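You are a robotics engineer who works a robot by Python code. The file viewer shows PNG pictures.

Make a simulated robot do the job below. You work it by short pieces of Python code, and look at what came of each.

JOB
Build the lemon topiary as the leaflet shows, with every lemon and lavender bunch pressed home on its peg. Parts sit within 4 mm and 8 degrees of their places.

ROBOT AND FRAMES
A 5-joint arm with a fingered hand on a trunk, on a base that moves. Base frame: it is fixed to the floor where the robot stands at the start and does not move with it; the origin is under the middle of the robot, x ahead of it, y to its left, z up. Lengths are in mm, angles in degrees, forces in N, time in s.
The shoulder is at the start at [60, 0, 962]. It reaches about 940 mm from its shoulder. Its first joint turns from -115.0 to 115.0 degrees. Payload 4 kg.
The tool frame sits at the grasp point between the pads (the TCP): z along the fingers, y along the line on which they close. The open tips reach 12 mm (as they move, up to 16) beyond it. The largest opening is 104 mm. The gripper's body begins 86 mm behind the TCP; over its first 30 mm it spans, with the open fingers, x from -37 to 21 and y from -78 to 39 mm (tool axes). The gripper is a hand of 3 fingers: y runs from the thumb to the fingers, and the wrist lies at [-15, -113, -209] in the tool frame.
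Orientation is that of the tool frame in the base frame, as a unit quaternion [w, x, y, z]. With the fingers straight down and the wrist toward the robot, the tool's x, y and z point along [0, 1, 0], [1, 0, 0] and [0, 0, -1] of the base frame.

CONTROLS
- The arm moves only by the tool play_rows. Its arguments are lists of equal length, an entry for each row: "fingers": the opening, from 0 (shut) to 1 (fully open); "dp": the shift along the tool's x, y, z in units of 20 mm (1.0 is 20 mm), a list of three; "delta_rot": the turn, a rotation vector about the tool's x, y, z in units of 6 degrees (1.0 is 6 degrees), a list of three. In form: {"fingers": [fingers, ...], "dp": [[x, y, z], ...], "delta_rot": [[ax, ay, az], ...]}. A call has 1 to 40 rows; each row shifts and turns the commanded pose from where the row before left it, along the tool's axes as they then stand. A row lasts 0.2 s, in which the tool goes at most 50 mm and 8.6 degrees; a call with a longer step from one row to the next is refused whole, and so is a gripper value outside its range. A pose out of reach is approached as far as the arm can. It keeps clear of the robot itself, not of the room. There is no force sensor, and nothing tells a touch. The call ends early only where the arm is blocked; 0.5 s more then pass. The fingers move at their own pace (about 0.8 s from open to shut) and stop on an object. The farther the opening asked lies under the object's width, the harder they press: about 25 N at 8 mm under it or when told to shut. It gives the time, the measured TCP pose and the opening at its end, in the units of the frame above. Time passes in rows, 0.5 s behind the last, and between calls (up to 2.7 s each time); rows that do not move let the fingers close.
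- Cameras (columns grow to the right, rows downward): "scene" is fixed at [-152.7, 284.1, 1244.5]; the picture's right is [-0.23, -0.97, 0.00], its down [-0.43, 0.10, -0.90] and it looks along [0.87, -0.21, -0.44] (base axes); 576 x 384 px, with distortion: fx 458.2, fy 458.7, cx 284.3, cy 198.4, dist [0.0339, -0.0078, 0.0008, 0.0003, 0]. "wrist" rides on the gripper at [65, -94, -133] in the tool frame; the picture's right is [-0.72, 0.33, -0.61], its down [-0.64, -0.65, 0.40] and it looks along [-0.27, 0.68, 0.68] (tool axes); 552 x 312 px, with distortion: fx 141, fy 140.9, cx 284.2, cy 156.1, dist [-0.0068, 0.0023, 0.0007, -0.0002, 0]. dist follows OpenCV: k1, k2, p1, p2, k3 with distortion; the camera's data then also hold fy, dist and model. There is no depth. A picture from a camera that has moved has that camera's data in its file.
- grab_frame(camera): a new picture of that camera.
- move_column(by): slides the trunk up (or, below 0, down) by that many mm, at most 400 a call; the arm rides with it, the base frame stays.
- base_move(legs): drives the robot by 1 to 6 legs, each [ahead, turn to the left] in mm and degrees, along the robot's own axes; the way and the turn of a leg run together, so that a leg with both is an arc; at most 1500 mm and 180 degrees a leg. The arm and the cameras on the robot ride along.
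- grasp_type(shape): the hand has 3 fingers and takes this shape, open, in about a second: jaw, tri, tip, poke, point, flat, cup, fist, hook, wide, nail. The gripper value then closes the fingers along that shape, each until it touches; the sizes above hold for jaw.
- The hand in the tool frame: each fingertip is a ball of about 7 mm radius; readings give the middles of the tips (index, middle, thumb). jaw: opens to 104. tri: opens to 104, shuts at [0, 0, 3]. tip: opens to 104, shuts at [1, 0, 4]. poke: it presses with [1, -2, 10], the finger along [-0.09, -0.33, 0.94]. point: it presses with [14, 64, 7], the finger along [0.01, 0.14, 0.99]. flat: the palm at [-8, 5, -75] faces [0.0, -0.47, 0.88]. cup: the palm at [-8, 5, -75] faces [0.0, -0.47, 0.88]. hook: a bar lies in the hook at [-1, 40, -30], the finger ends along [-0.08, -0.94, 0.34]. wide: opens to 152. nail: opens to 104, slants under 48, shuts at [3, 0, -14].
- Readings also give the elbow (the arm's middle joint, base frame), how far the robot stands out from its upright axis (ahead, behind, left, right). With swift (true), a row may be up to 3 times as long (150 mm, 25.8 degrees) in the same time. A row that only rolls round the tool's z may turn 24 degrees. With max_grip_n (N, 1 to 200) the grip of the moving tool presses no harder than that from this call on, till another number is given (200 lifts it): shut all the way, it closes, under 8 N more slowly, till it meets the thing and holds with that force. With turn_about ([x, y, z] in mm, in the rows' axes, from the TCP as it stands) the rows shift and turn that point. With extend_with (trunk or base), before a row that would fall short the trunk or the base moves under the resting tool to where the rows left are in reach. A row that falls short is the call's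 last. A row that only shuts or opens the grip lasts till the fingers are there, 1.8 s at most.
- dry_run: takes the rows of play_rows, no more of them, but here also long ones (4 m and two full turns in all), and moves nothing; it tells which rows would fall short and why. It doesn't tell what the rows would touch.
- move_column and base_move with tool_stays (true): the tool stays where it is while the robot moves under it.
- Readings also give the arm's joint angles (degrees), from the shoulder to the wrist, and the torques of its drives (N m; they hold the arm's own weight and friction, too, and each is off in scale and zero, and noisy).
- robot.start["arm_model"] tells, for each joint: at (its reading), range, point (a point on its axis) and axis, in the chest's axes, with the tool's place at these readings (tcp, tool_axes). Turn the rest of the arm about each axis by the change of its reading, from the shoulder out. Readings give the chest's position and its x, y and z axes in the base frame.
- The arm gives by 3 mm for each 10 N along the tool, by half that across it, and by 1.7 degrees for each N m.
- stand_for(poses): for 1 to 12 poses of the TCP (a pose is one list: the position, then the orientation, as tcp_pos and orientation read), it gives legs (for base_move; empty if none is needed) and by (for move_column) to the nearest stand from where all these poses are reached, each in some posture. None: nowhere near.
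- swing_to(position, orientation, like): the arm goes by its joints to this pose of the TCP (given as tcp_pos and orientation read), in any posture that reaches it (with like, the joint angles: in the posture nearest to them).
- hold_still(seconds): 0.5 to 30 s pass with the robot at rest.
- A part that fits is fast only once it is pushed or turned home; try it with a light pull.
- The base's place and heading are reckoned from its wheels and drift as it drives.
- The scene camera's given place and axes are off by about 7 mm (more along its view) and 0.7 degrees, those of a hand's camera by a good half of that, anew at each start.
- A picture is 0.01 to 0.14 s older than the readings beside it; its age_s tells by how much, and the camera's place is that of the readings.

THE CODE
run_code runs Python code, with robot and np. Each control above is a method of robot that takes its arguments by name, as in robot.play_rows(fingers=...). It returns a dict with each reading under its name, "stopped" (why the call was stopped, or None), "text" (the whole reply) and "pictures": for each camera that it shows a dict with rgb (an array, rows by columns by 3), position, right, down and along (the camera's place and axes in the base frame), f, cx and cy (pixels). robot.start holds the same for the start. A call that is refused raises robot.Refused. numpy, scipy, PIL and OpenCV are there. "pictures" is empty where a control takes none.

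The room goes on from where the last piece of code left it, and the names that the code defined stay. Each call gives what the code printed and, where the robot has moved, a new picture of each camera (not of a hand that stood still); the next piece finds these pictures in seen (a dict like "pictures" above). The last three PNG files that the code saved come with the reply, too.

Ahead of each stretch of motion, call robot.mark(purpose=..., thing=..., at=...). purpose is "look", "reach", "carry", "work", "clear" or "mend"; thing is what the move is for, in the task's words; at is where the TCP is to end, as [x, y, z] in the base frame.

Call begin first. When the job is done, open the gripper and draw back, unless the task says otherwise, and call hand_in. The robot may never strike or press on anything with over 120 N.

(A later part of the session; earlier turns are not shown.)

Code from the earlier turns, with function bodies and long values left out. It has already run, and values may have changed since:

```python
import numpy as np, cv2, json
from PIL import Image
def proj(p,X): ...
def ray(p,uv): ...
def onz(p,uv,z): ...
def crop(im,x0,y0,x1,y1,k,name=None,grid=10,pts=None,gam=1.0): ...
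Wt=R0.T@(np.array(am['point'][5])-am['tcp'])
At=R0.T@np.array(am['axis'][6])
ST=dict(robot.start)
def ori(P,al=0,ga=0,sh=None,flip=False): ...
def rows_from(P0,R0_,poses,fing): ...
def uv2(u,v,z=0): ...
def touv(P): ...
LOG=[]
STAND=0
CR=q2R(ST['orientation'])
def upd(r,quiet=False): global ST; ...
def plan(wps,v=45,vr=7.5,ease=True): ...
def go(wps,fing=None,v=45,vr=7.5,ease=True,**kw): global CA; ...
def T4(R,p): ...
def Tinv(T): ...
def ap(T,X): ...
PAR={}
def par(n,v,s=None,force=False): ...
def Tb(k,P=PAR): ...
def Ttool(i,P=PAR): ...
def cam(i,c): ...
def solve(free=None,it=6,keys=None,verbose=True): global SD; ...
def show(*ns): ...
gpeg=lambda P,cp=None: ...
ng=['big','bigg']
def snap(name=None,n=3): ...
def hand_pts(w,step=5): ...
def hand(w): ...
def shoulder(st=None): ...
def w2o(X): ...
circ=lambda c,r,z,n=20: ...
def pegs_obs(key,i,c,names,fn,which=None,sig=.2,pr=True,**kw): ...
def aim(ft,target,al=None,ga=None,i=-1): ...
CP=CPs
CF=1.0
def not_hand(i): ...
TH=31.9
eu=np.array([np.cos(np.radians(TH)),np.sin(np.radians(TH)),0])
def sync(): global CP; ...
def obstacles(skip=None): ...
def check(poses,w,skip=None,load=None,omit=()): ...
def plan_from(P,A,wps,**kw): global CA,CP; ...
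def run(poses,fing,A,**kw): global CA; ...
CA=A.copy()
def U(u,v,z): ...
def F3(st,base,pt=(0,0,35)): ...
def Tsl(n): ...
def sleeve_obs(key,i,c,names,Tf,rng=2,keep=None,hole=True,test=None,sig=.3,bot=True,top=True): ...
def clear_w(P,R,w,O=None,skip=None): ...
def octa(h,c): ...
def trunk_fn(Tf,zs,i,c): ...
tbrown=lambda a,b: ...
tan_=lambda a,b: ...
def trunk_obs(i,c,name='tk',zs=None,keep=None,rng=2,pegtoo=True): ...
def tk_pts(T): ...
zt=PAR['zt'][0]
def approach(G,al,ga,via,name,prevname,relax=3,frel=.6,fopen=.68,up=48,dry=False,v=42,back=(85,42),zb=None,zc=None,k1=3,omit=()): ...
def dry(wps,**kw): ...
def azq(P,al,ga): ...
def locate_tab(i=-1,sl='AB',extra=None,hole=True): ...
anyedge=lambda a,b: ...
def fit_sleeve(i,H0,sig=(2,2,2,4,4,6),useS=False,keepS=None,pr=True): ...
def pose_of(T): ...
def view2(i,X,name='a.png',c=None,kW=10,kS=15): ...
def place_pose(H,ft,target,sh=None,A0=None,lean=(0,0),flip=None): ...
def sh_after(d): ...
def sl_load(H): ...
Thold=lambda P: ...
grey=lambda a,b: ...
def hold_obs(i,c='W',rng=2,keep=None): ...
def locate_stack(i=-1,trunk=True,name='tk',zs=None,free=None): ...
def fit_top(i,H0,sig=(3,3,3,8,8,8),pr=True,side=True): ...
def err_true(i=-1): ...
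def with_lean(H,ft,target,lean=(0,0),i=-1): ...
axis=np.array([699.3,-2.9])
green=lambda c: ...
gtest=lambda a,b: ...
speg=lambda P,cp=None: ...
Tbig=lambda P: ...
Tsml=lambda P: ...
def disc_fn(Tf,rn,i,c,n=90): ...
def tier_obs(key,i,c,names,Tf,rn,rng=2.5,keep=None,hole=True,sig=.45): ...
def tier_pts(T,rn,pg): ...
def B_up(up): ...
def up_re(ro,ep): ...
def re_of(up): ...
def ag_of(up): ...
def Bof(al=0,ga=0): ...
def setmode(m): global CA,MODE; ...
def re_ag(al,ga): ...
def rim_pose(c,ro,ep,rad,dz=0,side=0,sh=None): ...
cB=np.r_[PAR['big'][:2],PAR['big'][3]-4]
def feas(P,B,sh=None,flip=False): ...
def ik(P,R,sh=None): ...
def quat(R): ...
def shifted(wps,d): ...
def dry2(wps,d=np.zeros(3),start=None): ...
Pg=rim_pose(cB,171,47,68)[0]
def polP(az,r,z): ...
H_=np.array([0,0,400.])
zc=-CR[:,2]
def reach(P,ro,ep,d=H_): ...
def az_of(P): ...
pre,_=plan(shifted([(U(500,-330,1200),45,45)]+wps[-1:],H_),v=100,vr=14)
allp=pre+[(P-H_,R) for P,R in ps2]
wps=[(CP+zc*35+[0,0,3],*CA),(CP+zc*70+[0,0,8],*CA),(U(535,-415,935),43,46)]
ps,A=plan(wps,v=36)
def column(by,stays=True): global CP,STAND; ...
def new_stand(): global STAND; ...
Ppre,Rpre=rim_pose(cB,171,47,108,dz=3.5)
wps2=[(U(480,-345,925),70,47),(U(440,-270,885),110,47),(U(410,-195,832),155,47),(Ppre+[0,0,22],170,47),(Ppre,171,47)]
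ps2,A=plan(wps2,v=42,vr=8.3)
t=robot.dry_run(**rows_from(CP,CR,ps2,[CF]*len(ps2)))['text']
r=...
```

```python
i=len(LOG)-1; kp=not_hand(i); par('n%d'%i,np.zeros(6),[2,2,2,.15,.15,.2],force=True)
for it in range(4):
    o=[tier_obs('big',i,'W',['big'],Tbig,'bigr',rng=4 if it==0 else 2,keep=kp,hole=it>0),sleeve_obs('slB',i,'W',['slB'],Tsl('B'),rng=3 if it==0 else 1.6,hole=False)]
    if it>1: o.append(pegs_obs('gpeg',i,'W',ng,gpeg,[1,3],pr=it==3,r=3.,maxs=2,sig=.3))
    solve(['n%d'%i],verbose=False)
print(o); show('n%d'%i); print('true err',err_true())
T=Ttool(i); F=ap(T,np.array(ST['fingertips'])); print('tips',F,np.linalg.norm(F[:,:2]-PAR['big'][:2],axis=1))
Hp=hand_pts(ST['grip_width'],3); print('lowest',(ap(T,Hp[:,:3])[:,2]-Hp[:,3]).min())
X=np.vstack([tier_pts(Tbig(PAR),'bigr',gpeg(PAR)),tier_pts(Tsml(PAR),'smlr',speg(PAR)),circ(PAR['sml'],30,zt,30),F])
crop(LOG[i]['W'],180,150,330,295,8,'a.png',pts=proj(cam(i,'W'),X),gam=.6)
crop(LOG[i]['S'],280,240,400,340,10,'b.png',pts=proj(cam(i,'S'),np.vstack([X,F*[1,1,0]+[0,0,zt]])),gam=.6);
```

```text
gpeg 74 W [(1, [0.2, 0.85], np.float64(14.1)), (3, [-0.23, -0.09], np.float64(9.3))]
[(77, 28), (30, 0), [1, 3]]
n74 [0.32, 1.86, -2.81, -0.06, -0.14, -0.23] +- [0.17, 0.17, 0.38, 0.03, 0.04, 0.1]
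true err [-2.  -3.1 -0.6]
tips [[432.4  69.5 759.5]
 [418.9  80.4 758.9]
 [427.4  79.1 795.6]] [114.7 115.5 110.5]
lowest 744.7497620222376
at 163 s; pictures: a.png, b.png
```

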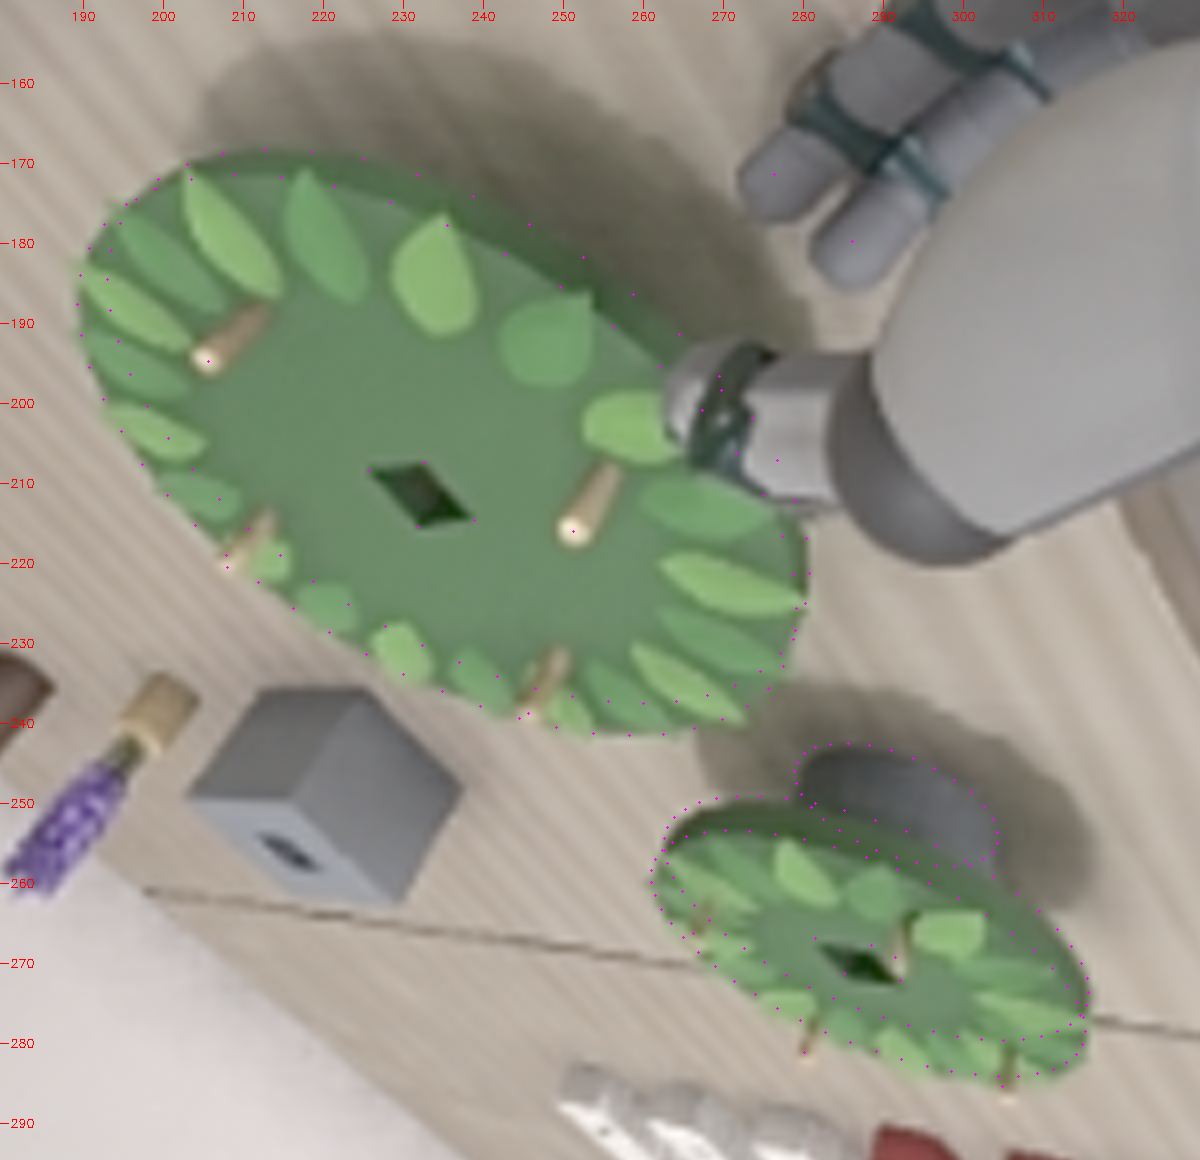

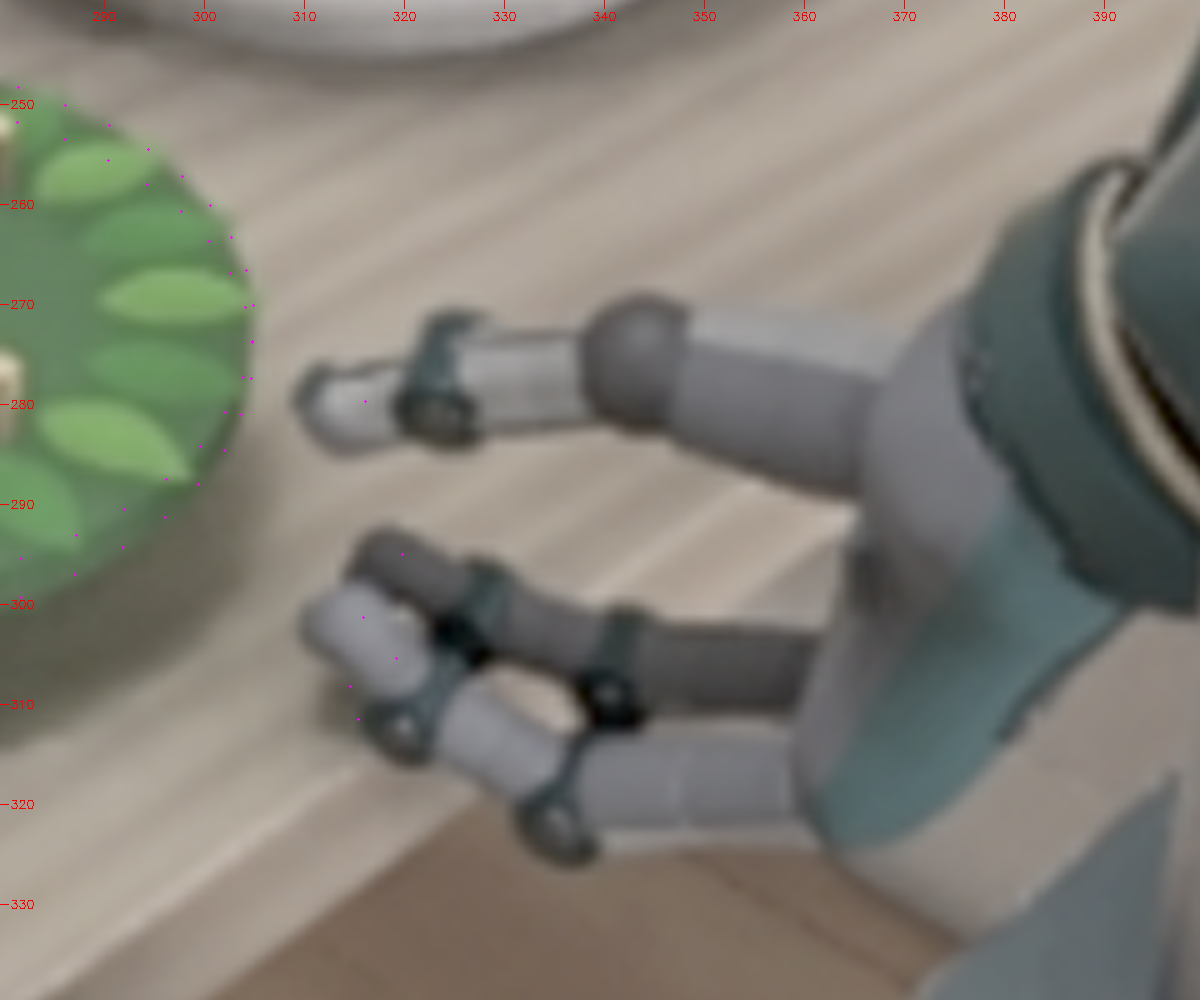

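```python
FTP=np.array([-1.5,0.,4.])
def pinch_pose(pw,ro,ep,sh=None):
    t=w2o(pw); P=t.copy()
    for k in range(4): R=feas(P,Bof(ro,ep),sh); P=t-R@FTP
    return P,R
from scipy.optimize import brentq
ytool=lambda R:np.degrees(np.arctan2(R[1,2],R[0,2]))
for ang in (186,182,178,174):
    off=68*np.r_[np.cos(np.radians(ang+TH)),np.sin(np.radians(ang+TH)),0]
    P,R=pinch_pose(cB+off,170,35); cP=np.r_[axis,893.4]
    d=brentq(lambda d:ytool(pinch_pose(cP+off,170,35,sh_after(d))[1])-ytool(R),100,400); P2,R2=pinch_pose(cP+off,170,35,sh_after(d))
    print(ang,'drive',round(d),'zdir',round(ytool(R)-TH,1),check([(P2,R2)],5),check([(P2,R2)],18),ik(P2+[0,0,160],R2,sh_after(d)))
```

```text
186 drive 261 zdir 18.3 {'trunk': 49, 'bowl': 49, 'placed': 0, 'sl1': 49} {'trunk': 48, 'bowl': 46, 'placed': -3, 'sl1': 46} {'q1': 102, 'q2': 58, 'q4': 138, 'q6': -71, 'r': 246, 'd': 319}
182 drive 262 zdir 19.0 {'trunk': 48, 'bowl': 49, 'placed': 3, 'sl1': 49} {'trunk': 48, 'bowl': 46, 'placed': 0, 'sl1': 46} {'q1': 103, 'q2': 58, 'q4': 138, 'q6': -71, 'r': 247, 'd': 319}
178 drive 263 zdir 19.7 {'trunk': 47, 'bowl': 49, 'placed': 6, 'sl1': 48} {'trunk': 47, 'bowl': 46, 'placed': 3, 'sl1': 45} {'q1': 104, 'q2': 58, 'q4': 138, 'q6': -70, 'r': 248, 'd': 320}
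174 drive 264 zdir 20.4 {'trunk': 47, 'bowl': 49, 'placed': 9, 'sl1': 48} {'trunk': 46, 'bowl': 46, 'placed': 6, 'sl1': 44} {'q1': 104, 'q2': 58, 'q4': 137, 'q6': -70, 'r': 250, 'd': 322}
at 163 s; pictures: none, as the robot has not moved
```

```python
ang=176; off=68*np.r_[np.cos(np.radians(ang+TH)),np.sin(np.radians(ang+TH)),0]
w=aim(FTP,cB+off+[0,0,2.2],171,46); print(w,w[0]-CP)
wps=[((CP+w[0])/2*[1,1,0]+[0,0,w[0][2]+.3],171,46.5),w]
r=go(wps,v=14); snap('round big rim'); i=len(LOG)-1
def locate_big(i=-1,pegs=(1,3)):
    i=i%len(LOG); kp=not_hand(i); par('n%d'%i,PAR['n%d'%(i-1)],[1.5,1.5,1.5,.12,.12,.12],force=True)
    for it in range(3):
        o=[tier_obs('big',i,'W',['big'],Tbig,'bigr',rng=3 if it==0 else 2,keep=kp,hole=it>0),sleeve_obs('slB',i,'W',['slB'],Tsl('B'),rng=3 if it==0 else 1.6,hole=False)]
        if it>1: o.append(pegs_obs('gpeg',i,'W',ng,gpeg,list(pegs),pr=True,r=3.,maxs=2,sig=.3))
        solve(['n%d'%i],verbose=False)
    print(o,end=' '); show('n%d'%i)
locate_big(); T=Ttool(i); F=ap(T,np.array(ST['fingertips'])); print('tips',F,np.linalg.norm(F[:,:2]-PAR['big'][:2],axis=1),'pinch - wanted',ap(T,FTP)-cB-off)
X=np.vstack([tier_pts(Tbig(PAR),'bigr',gpeg(PAR)),F]); view2(i,X,c=ap(T,[0,0,15]),kW=6,kS=8)
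```

```text
(array([442.5, 125. , 776.4]), 171, 46) [15.6 51.1 -1.3]
t 164.3 stop None tcp [433.7 113.1 783.9] err [ -8.8 -11.9   7.5] rot err [-3.01, 2.48, 0.3] w 20.8 q [-104.4, 99.4, 0.0, 109.1, 0.0, -68.3, 170.5] chest [135.9, -98.9, 1360.5]
gpeg 75 W [(1, [0.33, 0.21], np.float64(13.0)), (3, [0.05, 0.13], np.float64(8.3))]
[(78, 28), (30, 0), [1, 3]] n75 [-0.79, 2.73, -2.79, 0.01, -0.17, -0.22] +- [0.12, 0.15, 0.27, 0.03, 0.04, 0.08]
tips [[437.  108.6 763.3]
 [423.6 119.4 763.2]
 [432.5 119.6 799.1]] [83.2 88.5 80.7] pinch - wanted [-10.4 -11.8   7.1]
at 164 s; pictures: scene, wrist, a.png
```

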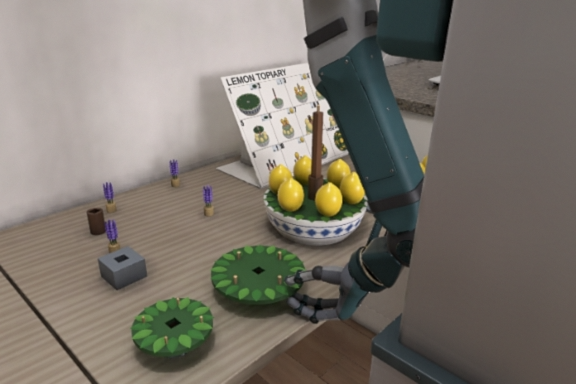

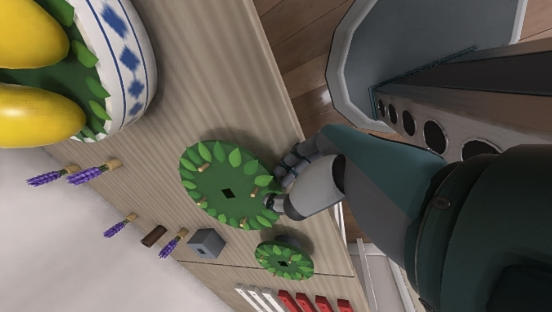

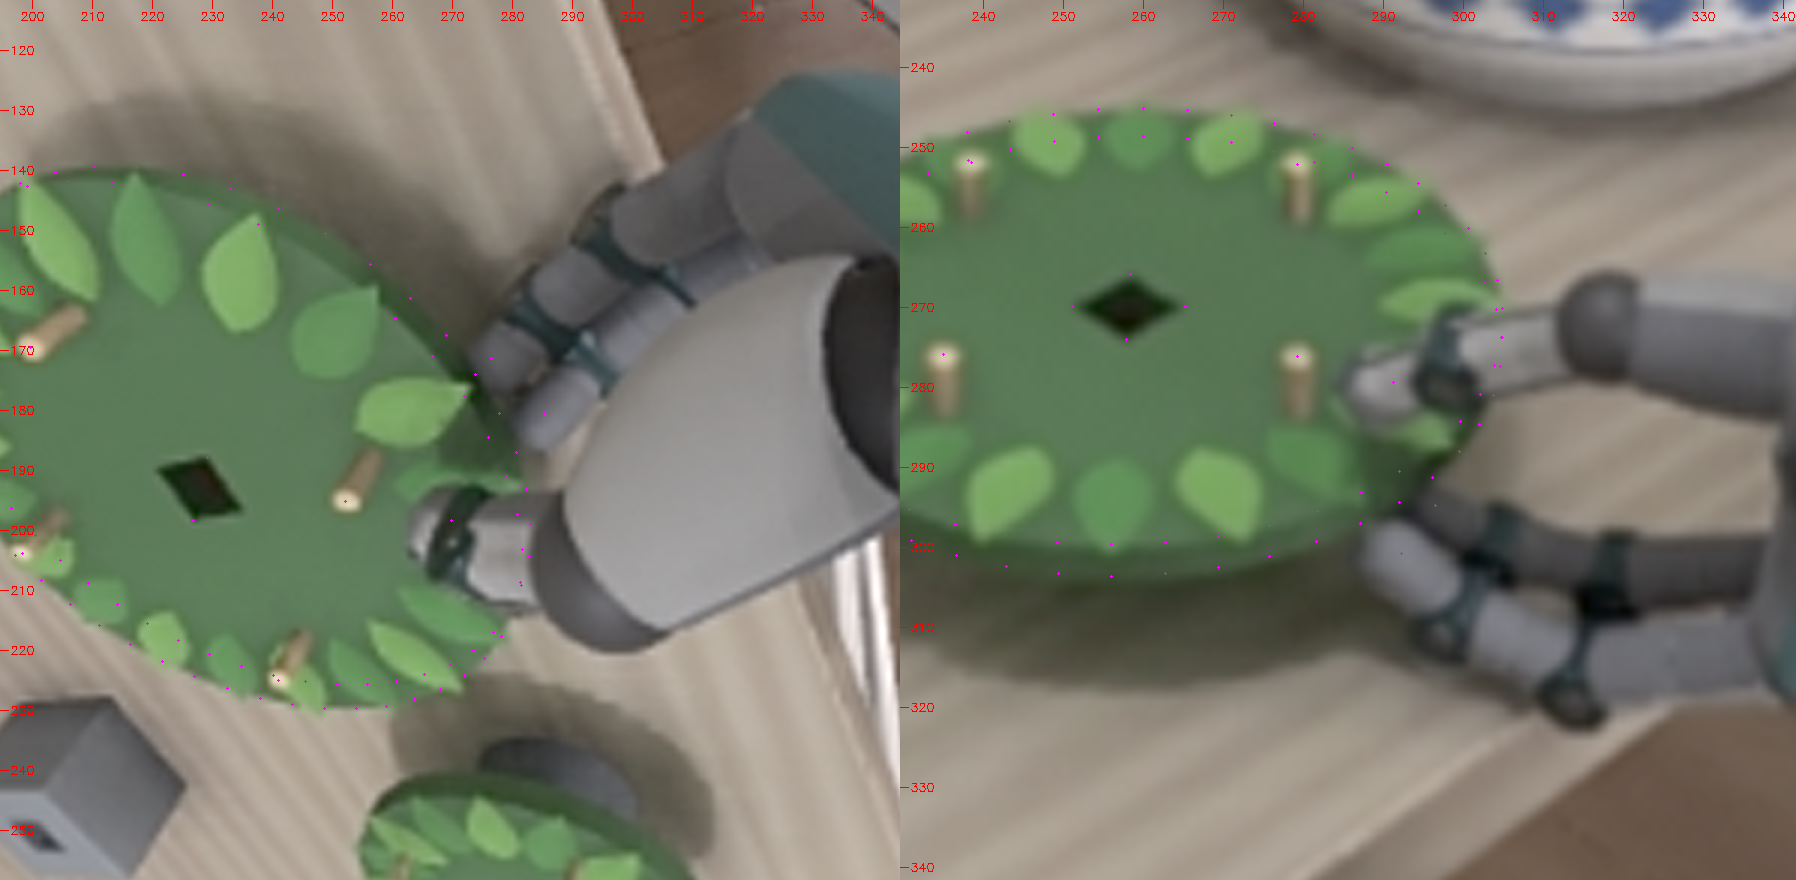

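```python
print(ST['joint torques'],LOG[74]['st']['joint torques'],F3(ST,LOG[74]['st']['joint torques'],pt=(-10,35,-35)))
def on_plane(i,uv,x0):
    p=cam(i,'S'); Ti=Tinv(Ttool(i)); o=ap(Ti,p['position']); d=ray(p,np.atleast_2d(np.array(uv,float)))@Ti[:3,:3].T; t=(x0-o[0])/d[:,0]; return o+d*t[:,None]
for i,uv in ((75,[[292,301],[298,310],[313,318],[313,323],[336,315],[298,314.5]]),(74,[[314.5,302.5],[320,312],[335,321.5],[335,326.5],[358,318.5],[320,316.5]])):
    for x0 in (-11,-17):
        X=on_plane(i,uv,x0); W=ap(Ttool(i),X); print(i,x0,X[:,1:].round(1).tolist(),'u',(W@eu).round().tolist(),'z',W[:,2].round().tolist())
o=[]
for i in (74,75):
    T=Ttool(i); Hh=hand(LOG[i]['st']['grip_width']); J=np.array([h[0] for h in Hh[:10]]); E=np.array([uv2(395,v,zt) for v in np.arange(-220,-60,5)])
    o.append(crop(LOG[i]['S'],280,275,380,345,9,pts=proj(cam(i,'S'),np.vstack([ap(T,J),E])),gam=.6))
Image.fromarray(np.hstack(o)).save('a.png')
```

```text
[-2.04, -12.41, 0.51, -13.0, -0.01, -0.6, 0.08] [-0.39, -9.15, 0.43, 3.29, -0.01, -0.75, -0.11] (array([-18.2, -26.5,  44.1]), array([-0.3, -1.3,  0.1,  0.1, -0.1]))
75 -11 [[16.7, 5.5], [35.1, -0.6], [49.5, -23.9], [60.5, -21.3], [38.1, -65.9], [45.0, 1.9]] u [423.0, 414.0, 390.0, 391.0, 354.0, 415.0] z [762.0, 746.0, 737.0, 726.0, 758.0, 736.0]
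75 -17 [[11.1, 1.7], [29.3, -4.4], [43.5, -27.4], [54.5, -24.9], [32.3, -68.9], [39.1, -1.9]] u [418.0, 410.0, 386.0, 386.0, 350.0, 410.0] z [768.0, 752.0, 743.0, 732.0, 764.0, 742.0]
74 -11 [[20.3, 6.9], [39.0, 0.2], [53.3, -24.5], [64.6, -22.8], [36.5, -66.4], [49.1, 1.9]] u [401.0, 392.0, 366.0, 367.0, 329.0, 392.0] z [755.0, 738.0, 728.0, 717.0, 752.0, 728.0]
74 -17 [[14.5, 3.2], [32.9, -3.5], [47.1, -27.9], [58.3, -26.2], [30.5, -69.3], [42.9, -1.8]] u [396.0, 387.0, 362.0, 362.0, 325.0, 388.0] z [761.0, 744.0, 734.0, 723.0, 757.0, 734.0]
at 164 s; pictures: a.png
```

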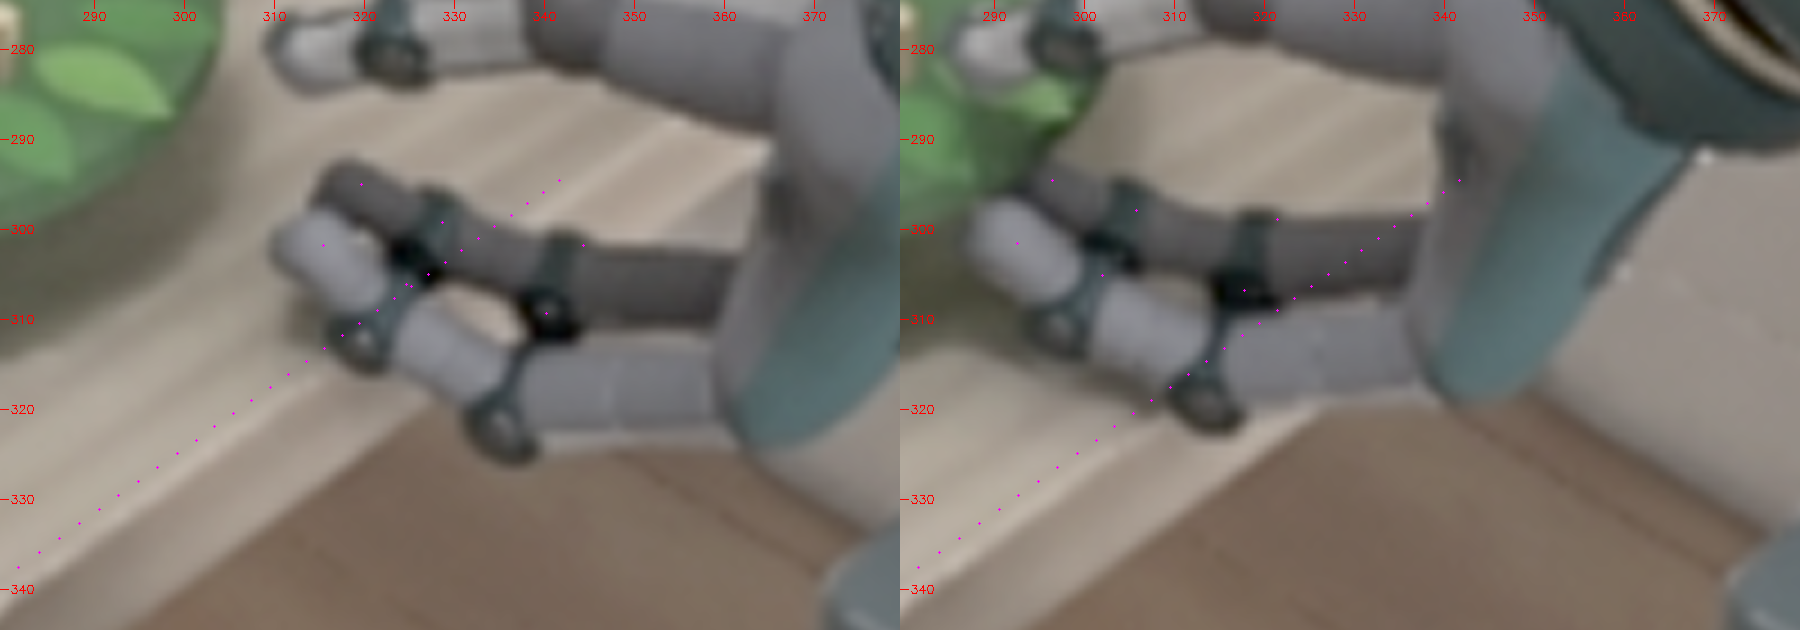

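```python
def tri_tool(i,uS,uW):
    Ti=Tinv(Ttool(i)); A=np.zeros((3,3)); b=np.zeros(3)
    for c,uv in(('S',uS),('W',uW)):
        p=cam(i,c); o=ap(Ti,p['position']); d=(ray(p,np.array([uv],float))@Ti[:3,:3].T)[0]; d/=np.linalg.norm(d); M=np.eye(3)-np.outer(d,d); A+=M; b+=M@o
    return np.linalg.solve(A,b).round(1)
i=74
for n,uS,uW in (('idx tip',[318.5,295.5],[276.3,171.7]),('idx dip',[327,301],[283.5,165.5]),('idx pip',[341.5,306],[295.5,153.5]),('mid tip',[314.5,302.3],[286,180]),('mid dip',[322.5,309],[293.5,171]),('mid pip',[337,317.5],[307,158.5]),('th tip',[314.5,280.5],[268.5,200]),('th ip',[323.7,277.5],[271,201]),('th mcp',[343,275.5],[296,207])):
    print(n,tri_tool(i,uS,uW))
print('thumb plane',on_plane(74,[[314.5,280.5],[323.7,277.5],[343,275.5],[343,269],[368,272],[368,281],[378,267],[392,255]],0).round(1))
print(LOG[74]['st']['fingertips'])
crop(LOG[74]['S'],300,245,410,335,14,'a.png',gam=.6); crop(LOG[74]['W'],255,125,355,225,12,'b.png',gam=.6);
```

```text
idx tip [ 5.3 18.8  6.6]
idx dip [ 4.8 25.4 -6.9]
idx pip [  7.2  32.5 -30.1]
mid tip [-12.4  18.3   6.1]
mid dip [-11.9  29.6  -5.7]
mid pip [-11.4  41.8 -28.5]
th tip [ -1.3 -19.2   4.9]
th ip [  2.5 -25.8 -10.7]
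th mcp [ -1.1 -37.5 -47.6]
thumb plane [[   0.   -16.9    5.3]
 [   0.   -26.2  -12.6]
 [   0.   -36.3  -47.2]
 [   0.   -49.1  -49. ]
 [   0.   -50.4  -89.2]
 [   0.   -33.2  -87.2]
 [   0.   -62.3 -105.8]
 [   0.   -87.1 -128.7]]
[[6.3, 17.9, 4.6], [-11.1, 16.8, 3.8], [0.1, -19.2, 2.2]]
at 164 s; pictures: a.png, b.png
```

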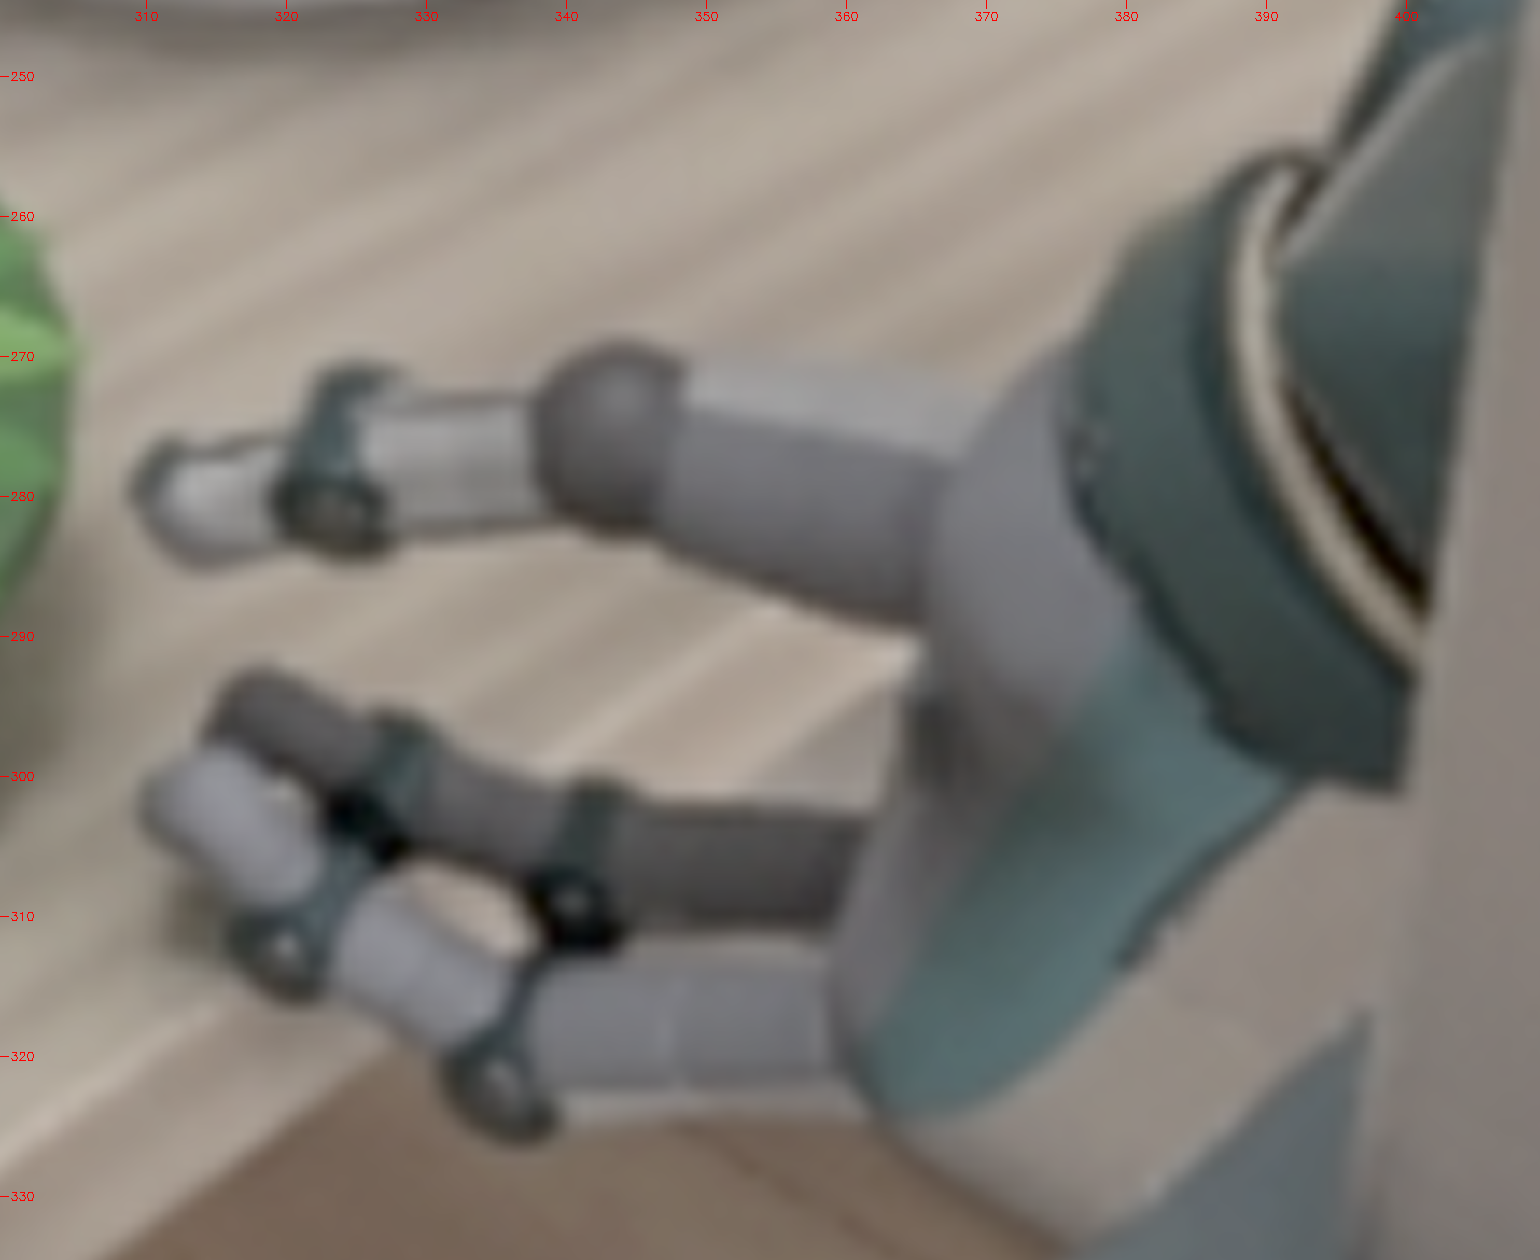

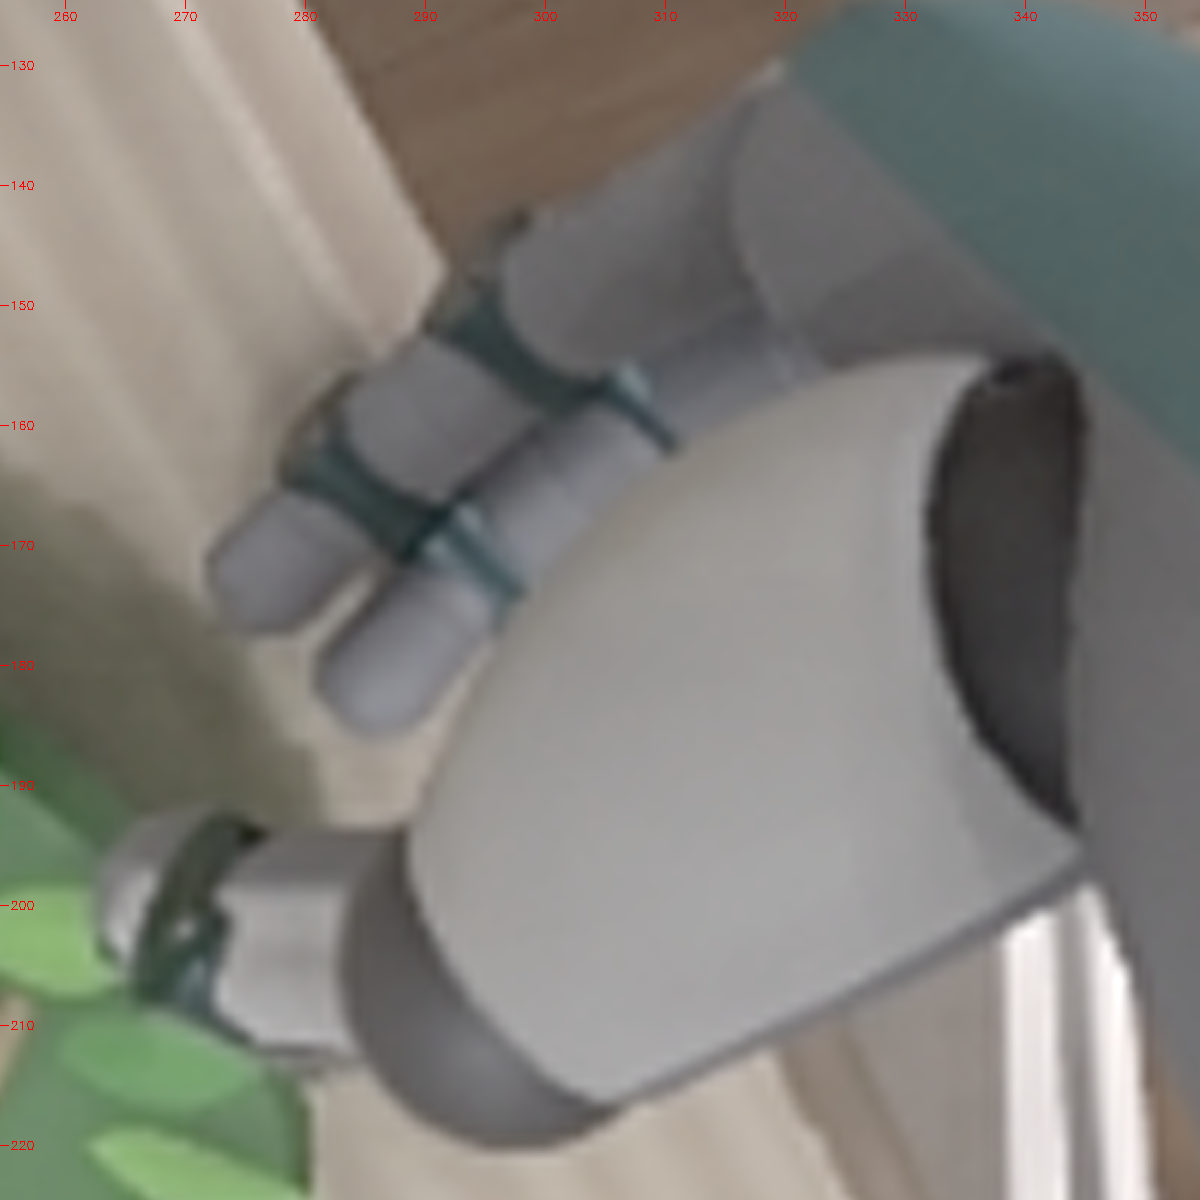

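```python
def hand(w):
    h=w/2+7; C=[]
    for x0,x1,d0,p0,ym in((6,12,10,22.6,22),(-11.5,-8,14.3,32,31)):
        tip=(x0,h,4.5); dip=(x0,.85*h+d0,-6.5); pip=(x0+(x1-x0)*.2,.55*h+p0,-29.5); mcp=(x1,ym,-71)
        C+=[(tip,dip,7),(dip,dip,8),(dip,pip,7.3),(pip,pip,8),(pip,mcp,8.5)]
    tip=(0,-h,4); ip=(0,-(.85*h+9.5),-11); m=(0,-(.45*h+28.9),-48); c=(3,-33,-92)
    C+=[(tip,ip,7.7),(ip,ip,10),(ip,m,8),(m,m,12),((2,-(.25*h+30),-62),c,15)]
    A=At; W=Wt
    for x in(8,-20): C+=[((x,22,-88),(x,-45,-122),16)]
    C+=[(W+A*103,W+A*60,34),(W+A*40,W,39),((70,-103,-143),(70,-103,-143),18),((70,-103,-143),W+A*75,6)]
    return [(np.array(a,float),np.array(b,float),r) for a,b,r in C]
def clear_true(i=-1):
    i=i%len(LOG); T=Ttool(i); return clear_w(T[:3,3],T[:3,:3],LOG[i]['st']['grip_width'])
_obs=obstacles
def obstacles(skip=None):
    O=_obs(skip); O['table']=lambda X:np.where((X[:,2]>zt)&(X@eu<394),np.hypot(X[:,2]-zt,394-X@eu),np.maximum(X[:,2]-zt,394-X@eu)); return O
print(clear_true(74),clear_true(75))
def aim74(target,ro,ep): return aim(FTP,target,ro,ep,74)
for ep in (55,58,61):
  for dz in (2,3.5):
    w=aim74(cB+off+[0,0,dz],171,ep); e=err_true(74); print(ep,dz,check([(w[0]+e,ori(*w))],21),ik(w[0],ori(*w)),(ap(Tb(STAND)@T4(ori(*w),w[0]+e),np.array(LOG[74]['st']['fingertips'])))[:,2])
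```

```text
{'table': 5, 'big': 24} {'table': 3, 'big': -2}
55 2 {'table': -1, 'big': 2} {'q1': 105, 'q2': 96, 'q4': 108, 'q6': -59, 'r': 224, 'd': 469} [758.4 758.1 793.7]
55 3.5 {'table': 0, 'big': 2} {'q1': 105, 'q2': 96, 'q4': 108, 'q6': -59, 'r': 224, 'd': 468} [759.9 759.6 795.2]
58 2 {'table': 1, 'big': 1} {'q1': 105, 'q2': 94, 'q4': 109, 'q6': -55, 'r': 233, 'd': 466} [758.6 758.5 793.4]
58 3.5 {'table': 3, 'big': 1} {'q1': 105, 'q2': 94, 'q4': 109, 'q6': -55, 'r': 233, 'd': 465} [760.1 760.  794.9]
61 2 {'table': 4, 'big': 1} {'q1': 105, 'q2': 92, 'q4': 109, 'q6': -50, 'r': 243, 'd': 464} [758.9 758.9 793.1]
61 3.5 {'table': 5, 'big': 1} {'q1': 105, 'q2': 92, 'q4': 109, 'q6': -50, 'r': 243, 'd': 463} [760.4 760.4 794.6]
at 164 s; pictures: none, as the robot has not moved
```

```python
T=Ttool(75); print(LOG[75]['st']['fingertips'],LOG[75]['st']['grip_width'])
for n,x in (('mid pip',[-11.4,41.5,-28.5]),('mid dip',[-11.9,29.2,-5.7]),('idx pip',[7.2,32.2,-30]),('idx dip',[5,25,-7])):
    W=ap(T,x); print(n,touv(W).round(1),W[2].round(1))
pp=cam(74,'S')
for uv in ([290,332.5],[300,325.5],[345,294.5]):
    print([touv(onz(pp,np.array([uv],float),z)[0]).round(1) for z in (zt,zt-2)])
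crop(LOG[56]['S'],270,270,390,360,12,'a.png',gam=.8,pts=proj(pp,np.array([uv2(u,v,zt) for v in np.arange(-260,-60,5) for u in (395,385)])));
```

```text
[[6.3, 17.9, 4.6], [-10.9, 16.0, 5.0], [0.1, -19.2, 2.2]] 20.8
mid pip [ 387.5 -138.1] 746.2
mid dip [ 410.3 -127.6] 752.8
idx pip [ 394.7 -154.1] 757.5
idx dip [ 416.1 -142.9] 759.0
[array([393.5, -87.2]), array([395. , -88.8])]
[array([ 393.2, -110. ]), array([ 394.7, -111.7])]
[array([ 391. , -224.4]), array([ 392.5, -226.5])]
at 164 s; pictures: a.png
```

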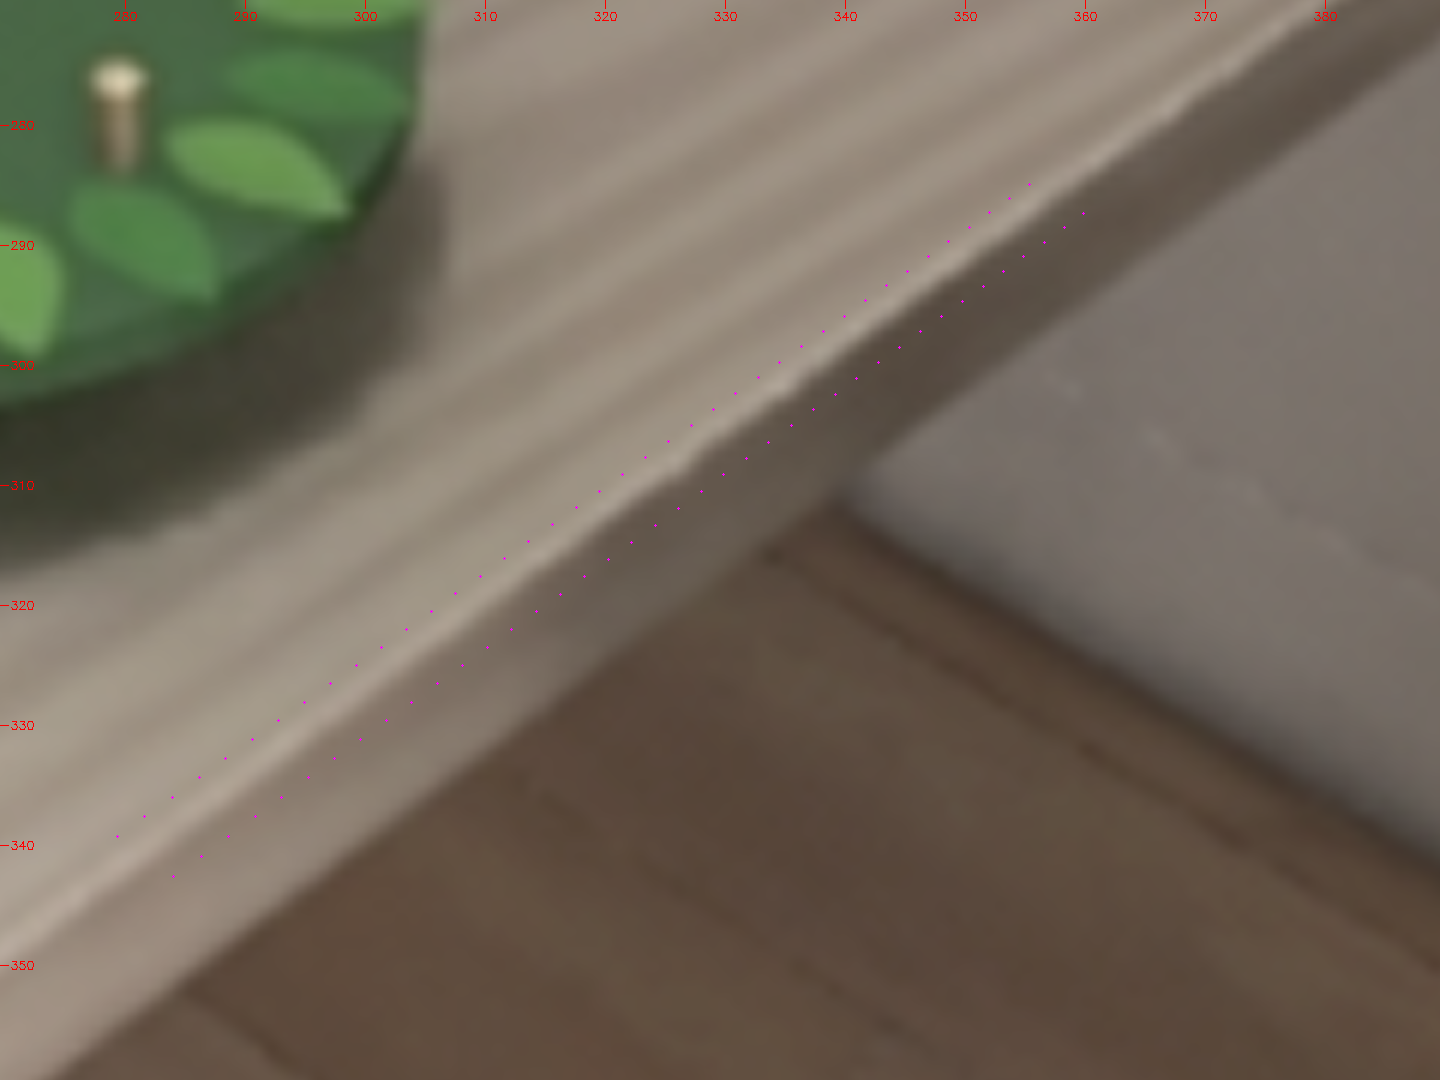

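```python
for i in range(3,16): print(i,LOG[i]['name'],LOG[i]['st']['shape'],LOG[i]['st']['grip_width'],LOG[i]['st']['fingertips'])
o=[]
for i in (7,10,12):
    T=Ttool(i); p=cam(i,'S'); q=proj(p,ap(T,[0,10,-35]))[0]; G2=np.array([[-11,y,z] for y in range(-20,61,20) for z in range(-80,1,20)])
    o.append(crop(p,q[0]-30,q[1]-32,q[0]+30,q[1]+32,10,gam=.6,pts=proj(p,ap(T,G2)))[:630,:590])
o2=[crop(LOG[i]['W'],255,120,354,225,6,gam=.6)[:630,:590] for i in (7,10,12)]
Image.fromarray(np.vstack([np.hstack(o),np.hstack(o2)])).save('a.png')
```

```text
3 above trunk jaw 52.0 [[5.9, 32.4, 4.0], [-11.5, 31.9, 4.4], [0.4, -34.0, 3.3]]
4 at trunk jaw 37.2 [[6.4, 25.5, 4.0], [-11.4, 24.9, 4.1], [0.7, -26.5, 2.3]]
5 trunk gripped jaw 10.1 [[5.2, 3.1, 1.9], [-11.6, 13.5, 3.6], [0.1, -10.5, 0.8]]
6 tip open tip 90.8 [[1.1, 55.6, 2.7], [-8.7, -5.1, -43.5], [0.7, -54.2, 3.0]]
7 tip raised tip 65.4 [[0.1, 37.9, 4.5], [-9.2, -4.0, -47.4], [-0.1, -38.9, 2.6]]
8 tip closed tip 16.3 [[1.9, 12.4, 3.2], [-9.0, -4.3, -56.7], [-0.4, -12.9, 1.6]]
9 trunk lifted tip 15.9 [[1.9, 12.4, 3.2], [-9.3, -3.2, -58.0], [-0.4, -12.9, 1.6]]
10 turned tip 15.7 [[1.9, 12.4, 3.2], [-9.3, -3.2, -58.0], [2.6, -13.1, 2.2]]
11 swung left tip 15.5 [[1.9, 12.4, 3.2], [-9.3, -3.2, -58.0], [2.6, -13.1, 2.2]]
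12 at bowl tip 15.5 [[1.9, 12.4, 3.2], [-9.3, -3.2, -58.0], [2.6, -13.1, 2.2]]
13 foot over socket tip 15.5 [[1.9, 12.4, 3.2], [-9.3, -3.2, -58.0], [2.6, -13.1, 2.2]]
14 foot 2 tip 15.5 [[1.9, 12.4, 3.2], [-9.3, -3.2, -58.0], [2.6, -13.1, 2.2]]
15 foot in tip 15.5 [[1.9, 12.4, 3.2], [-9.3, -3.2, -58.0], [2.6, -13.1, 2.2]]
at 164 s; pictures: a.png
```

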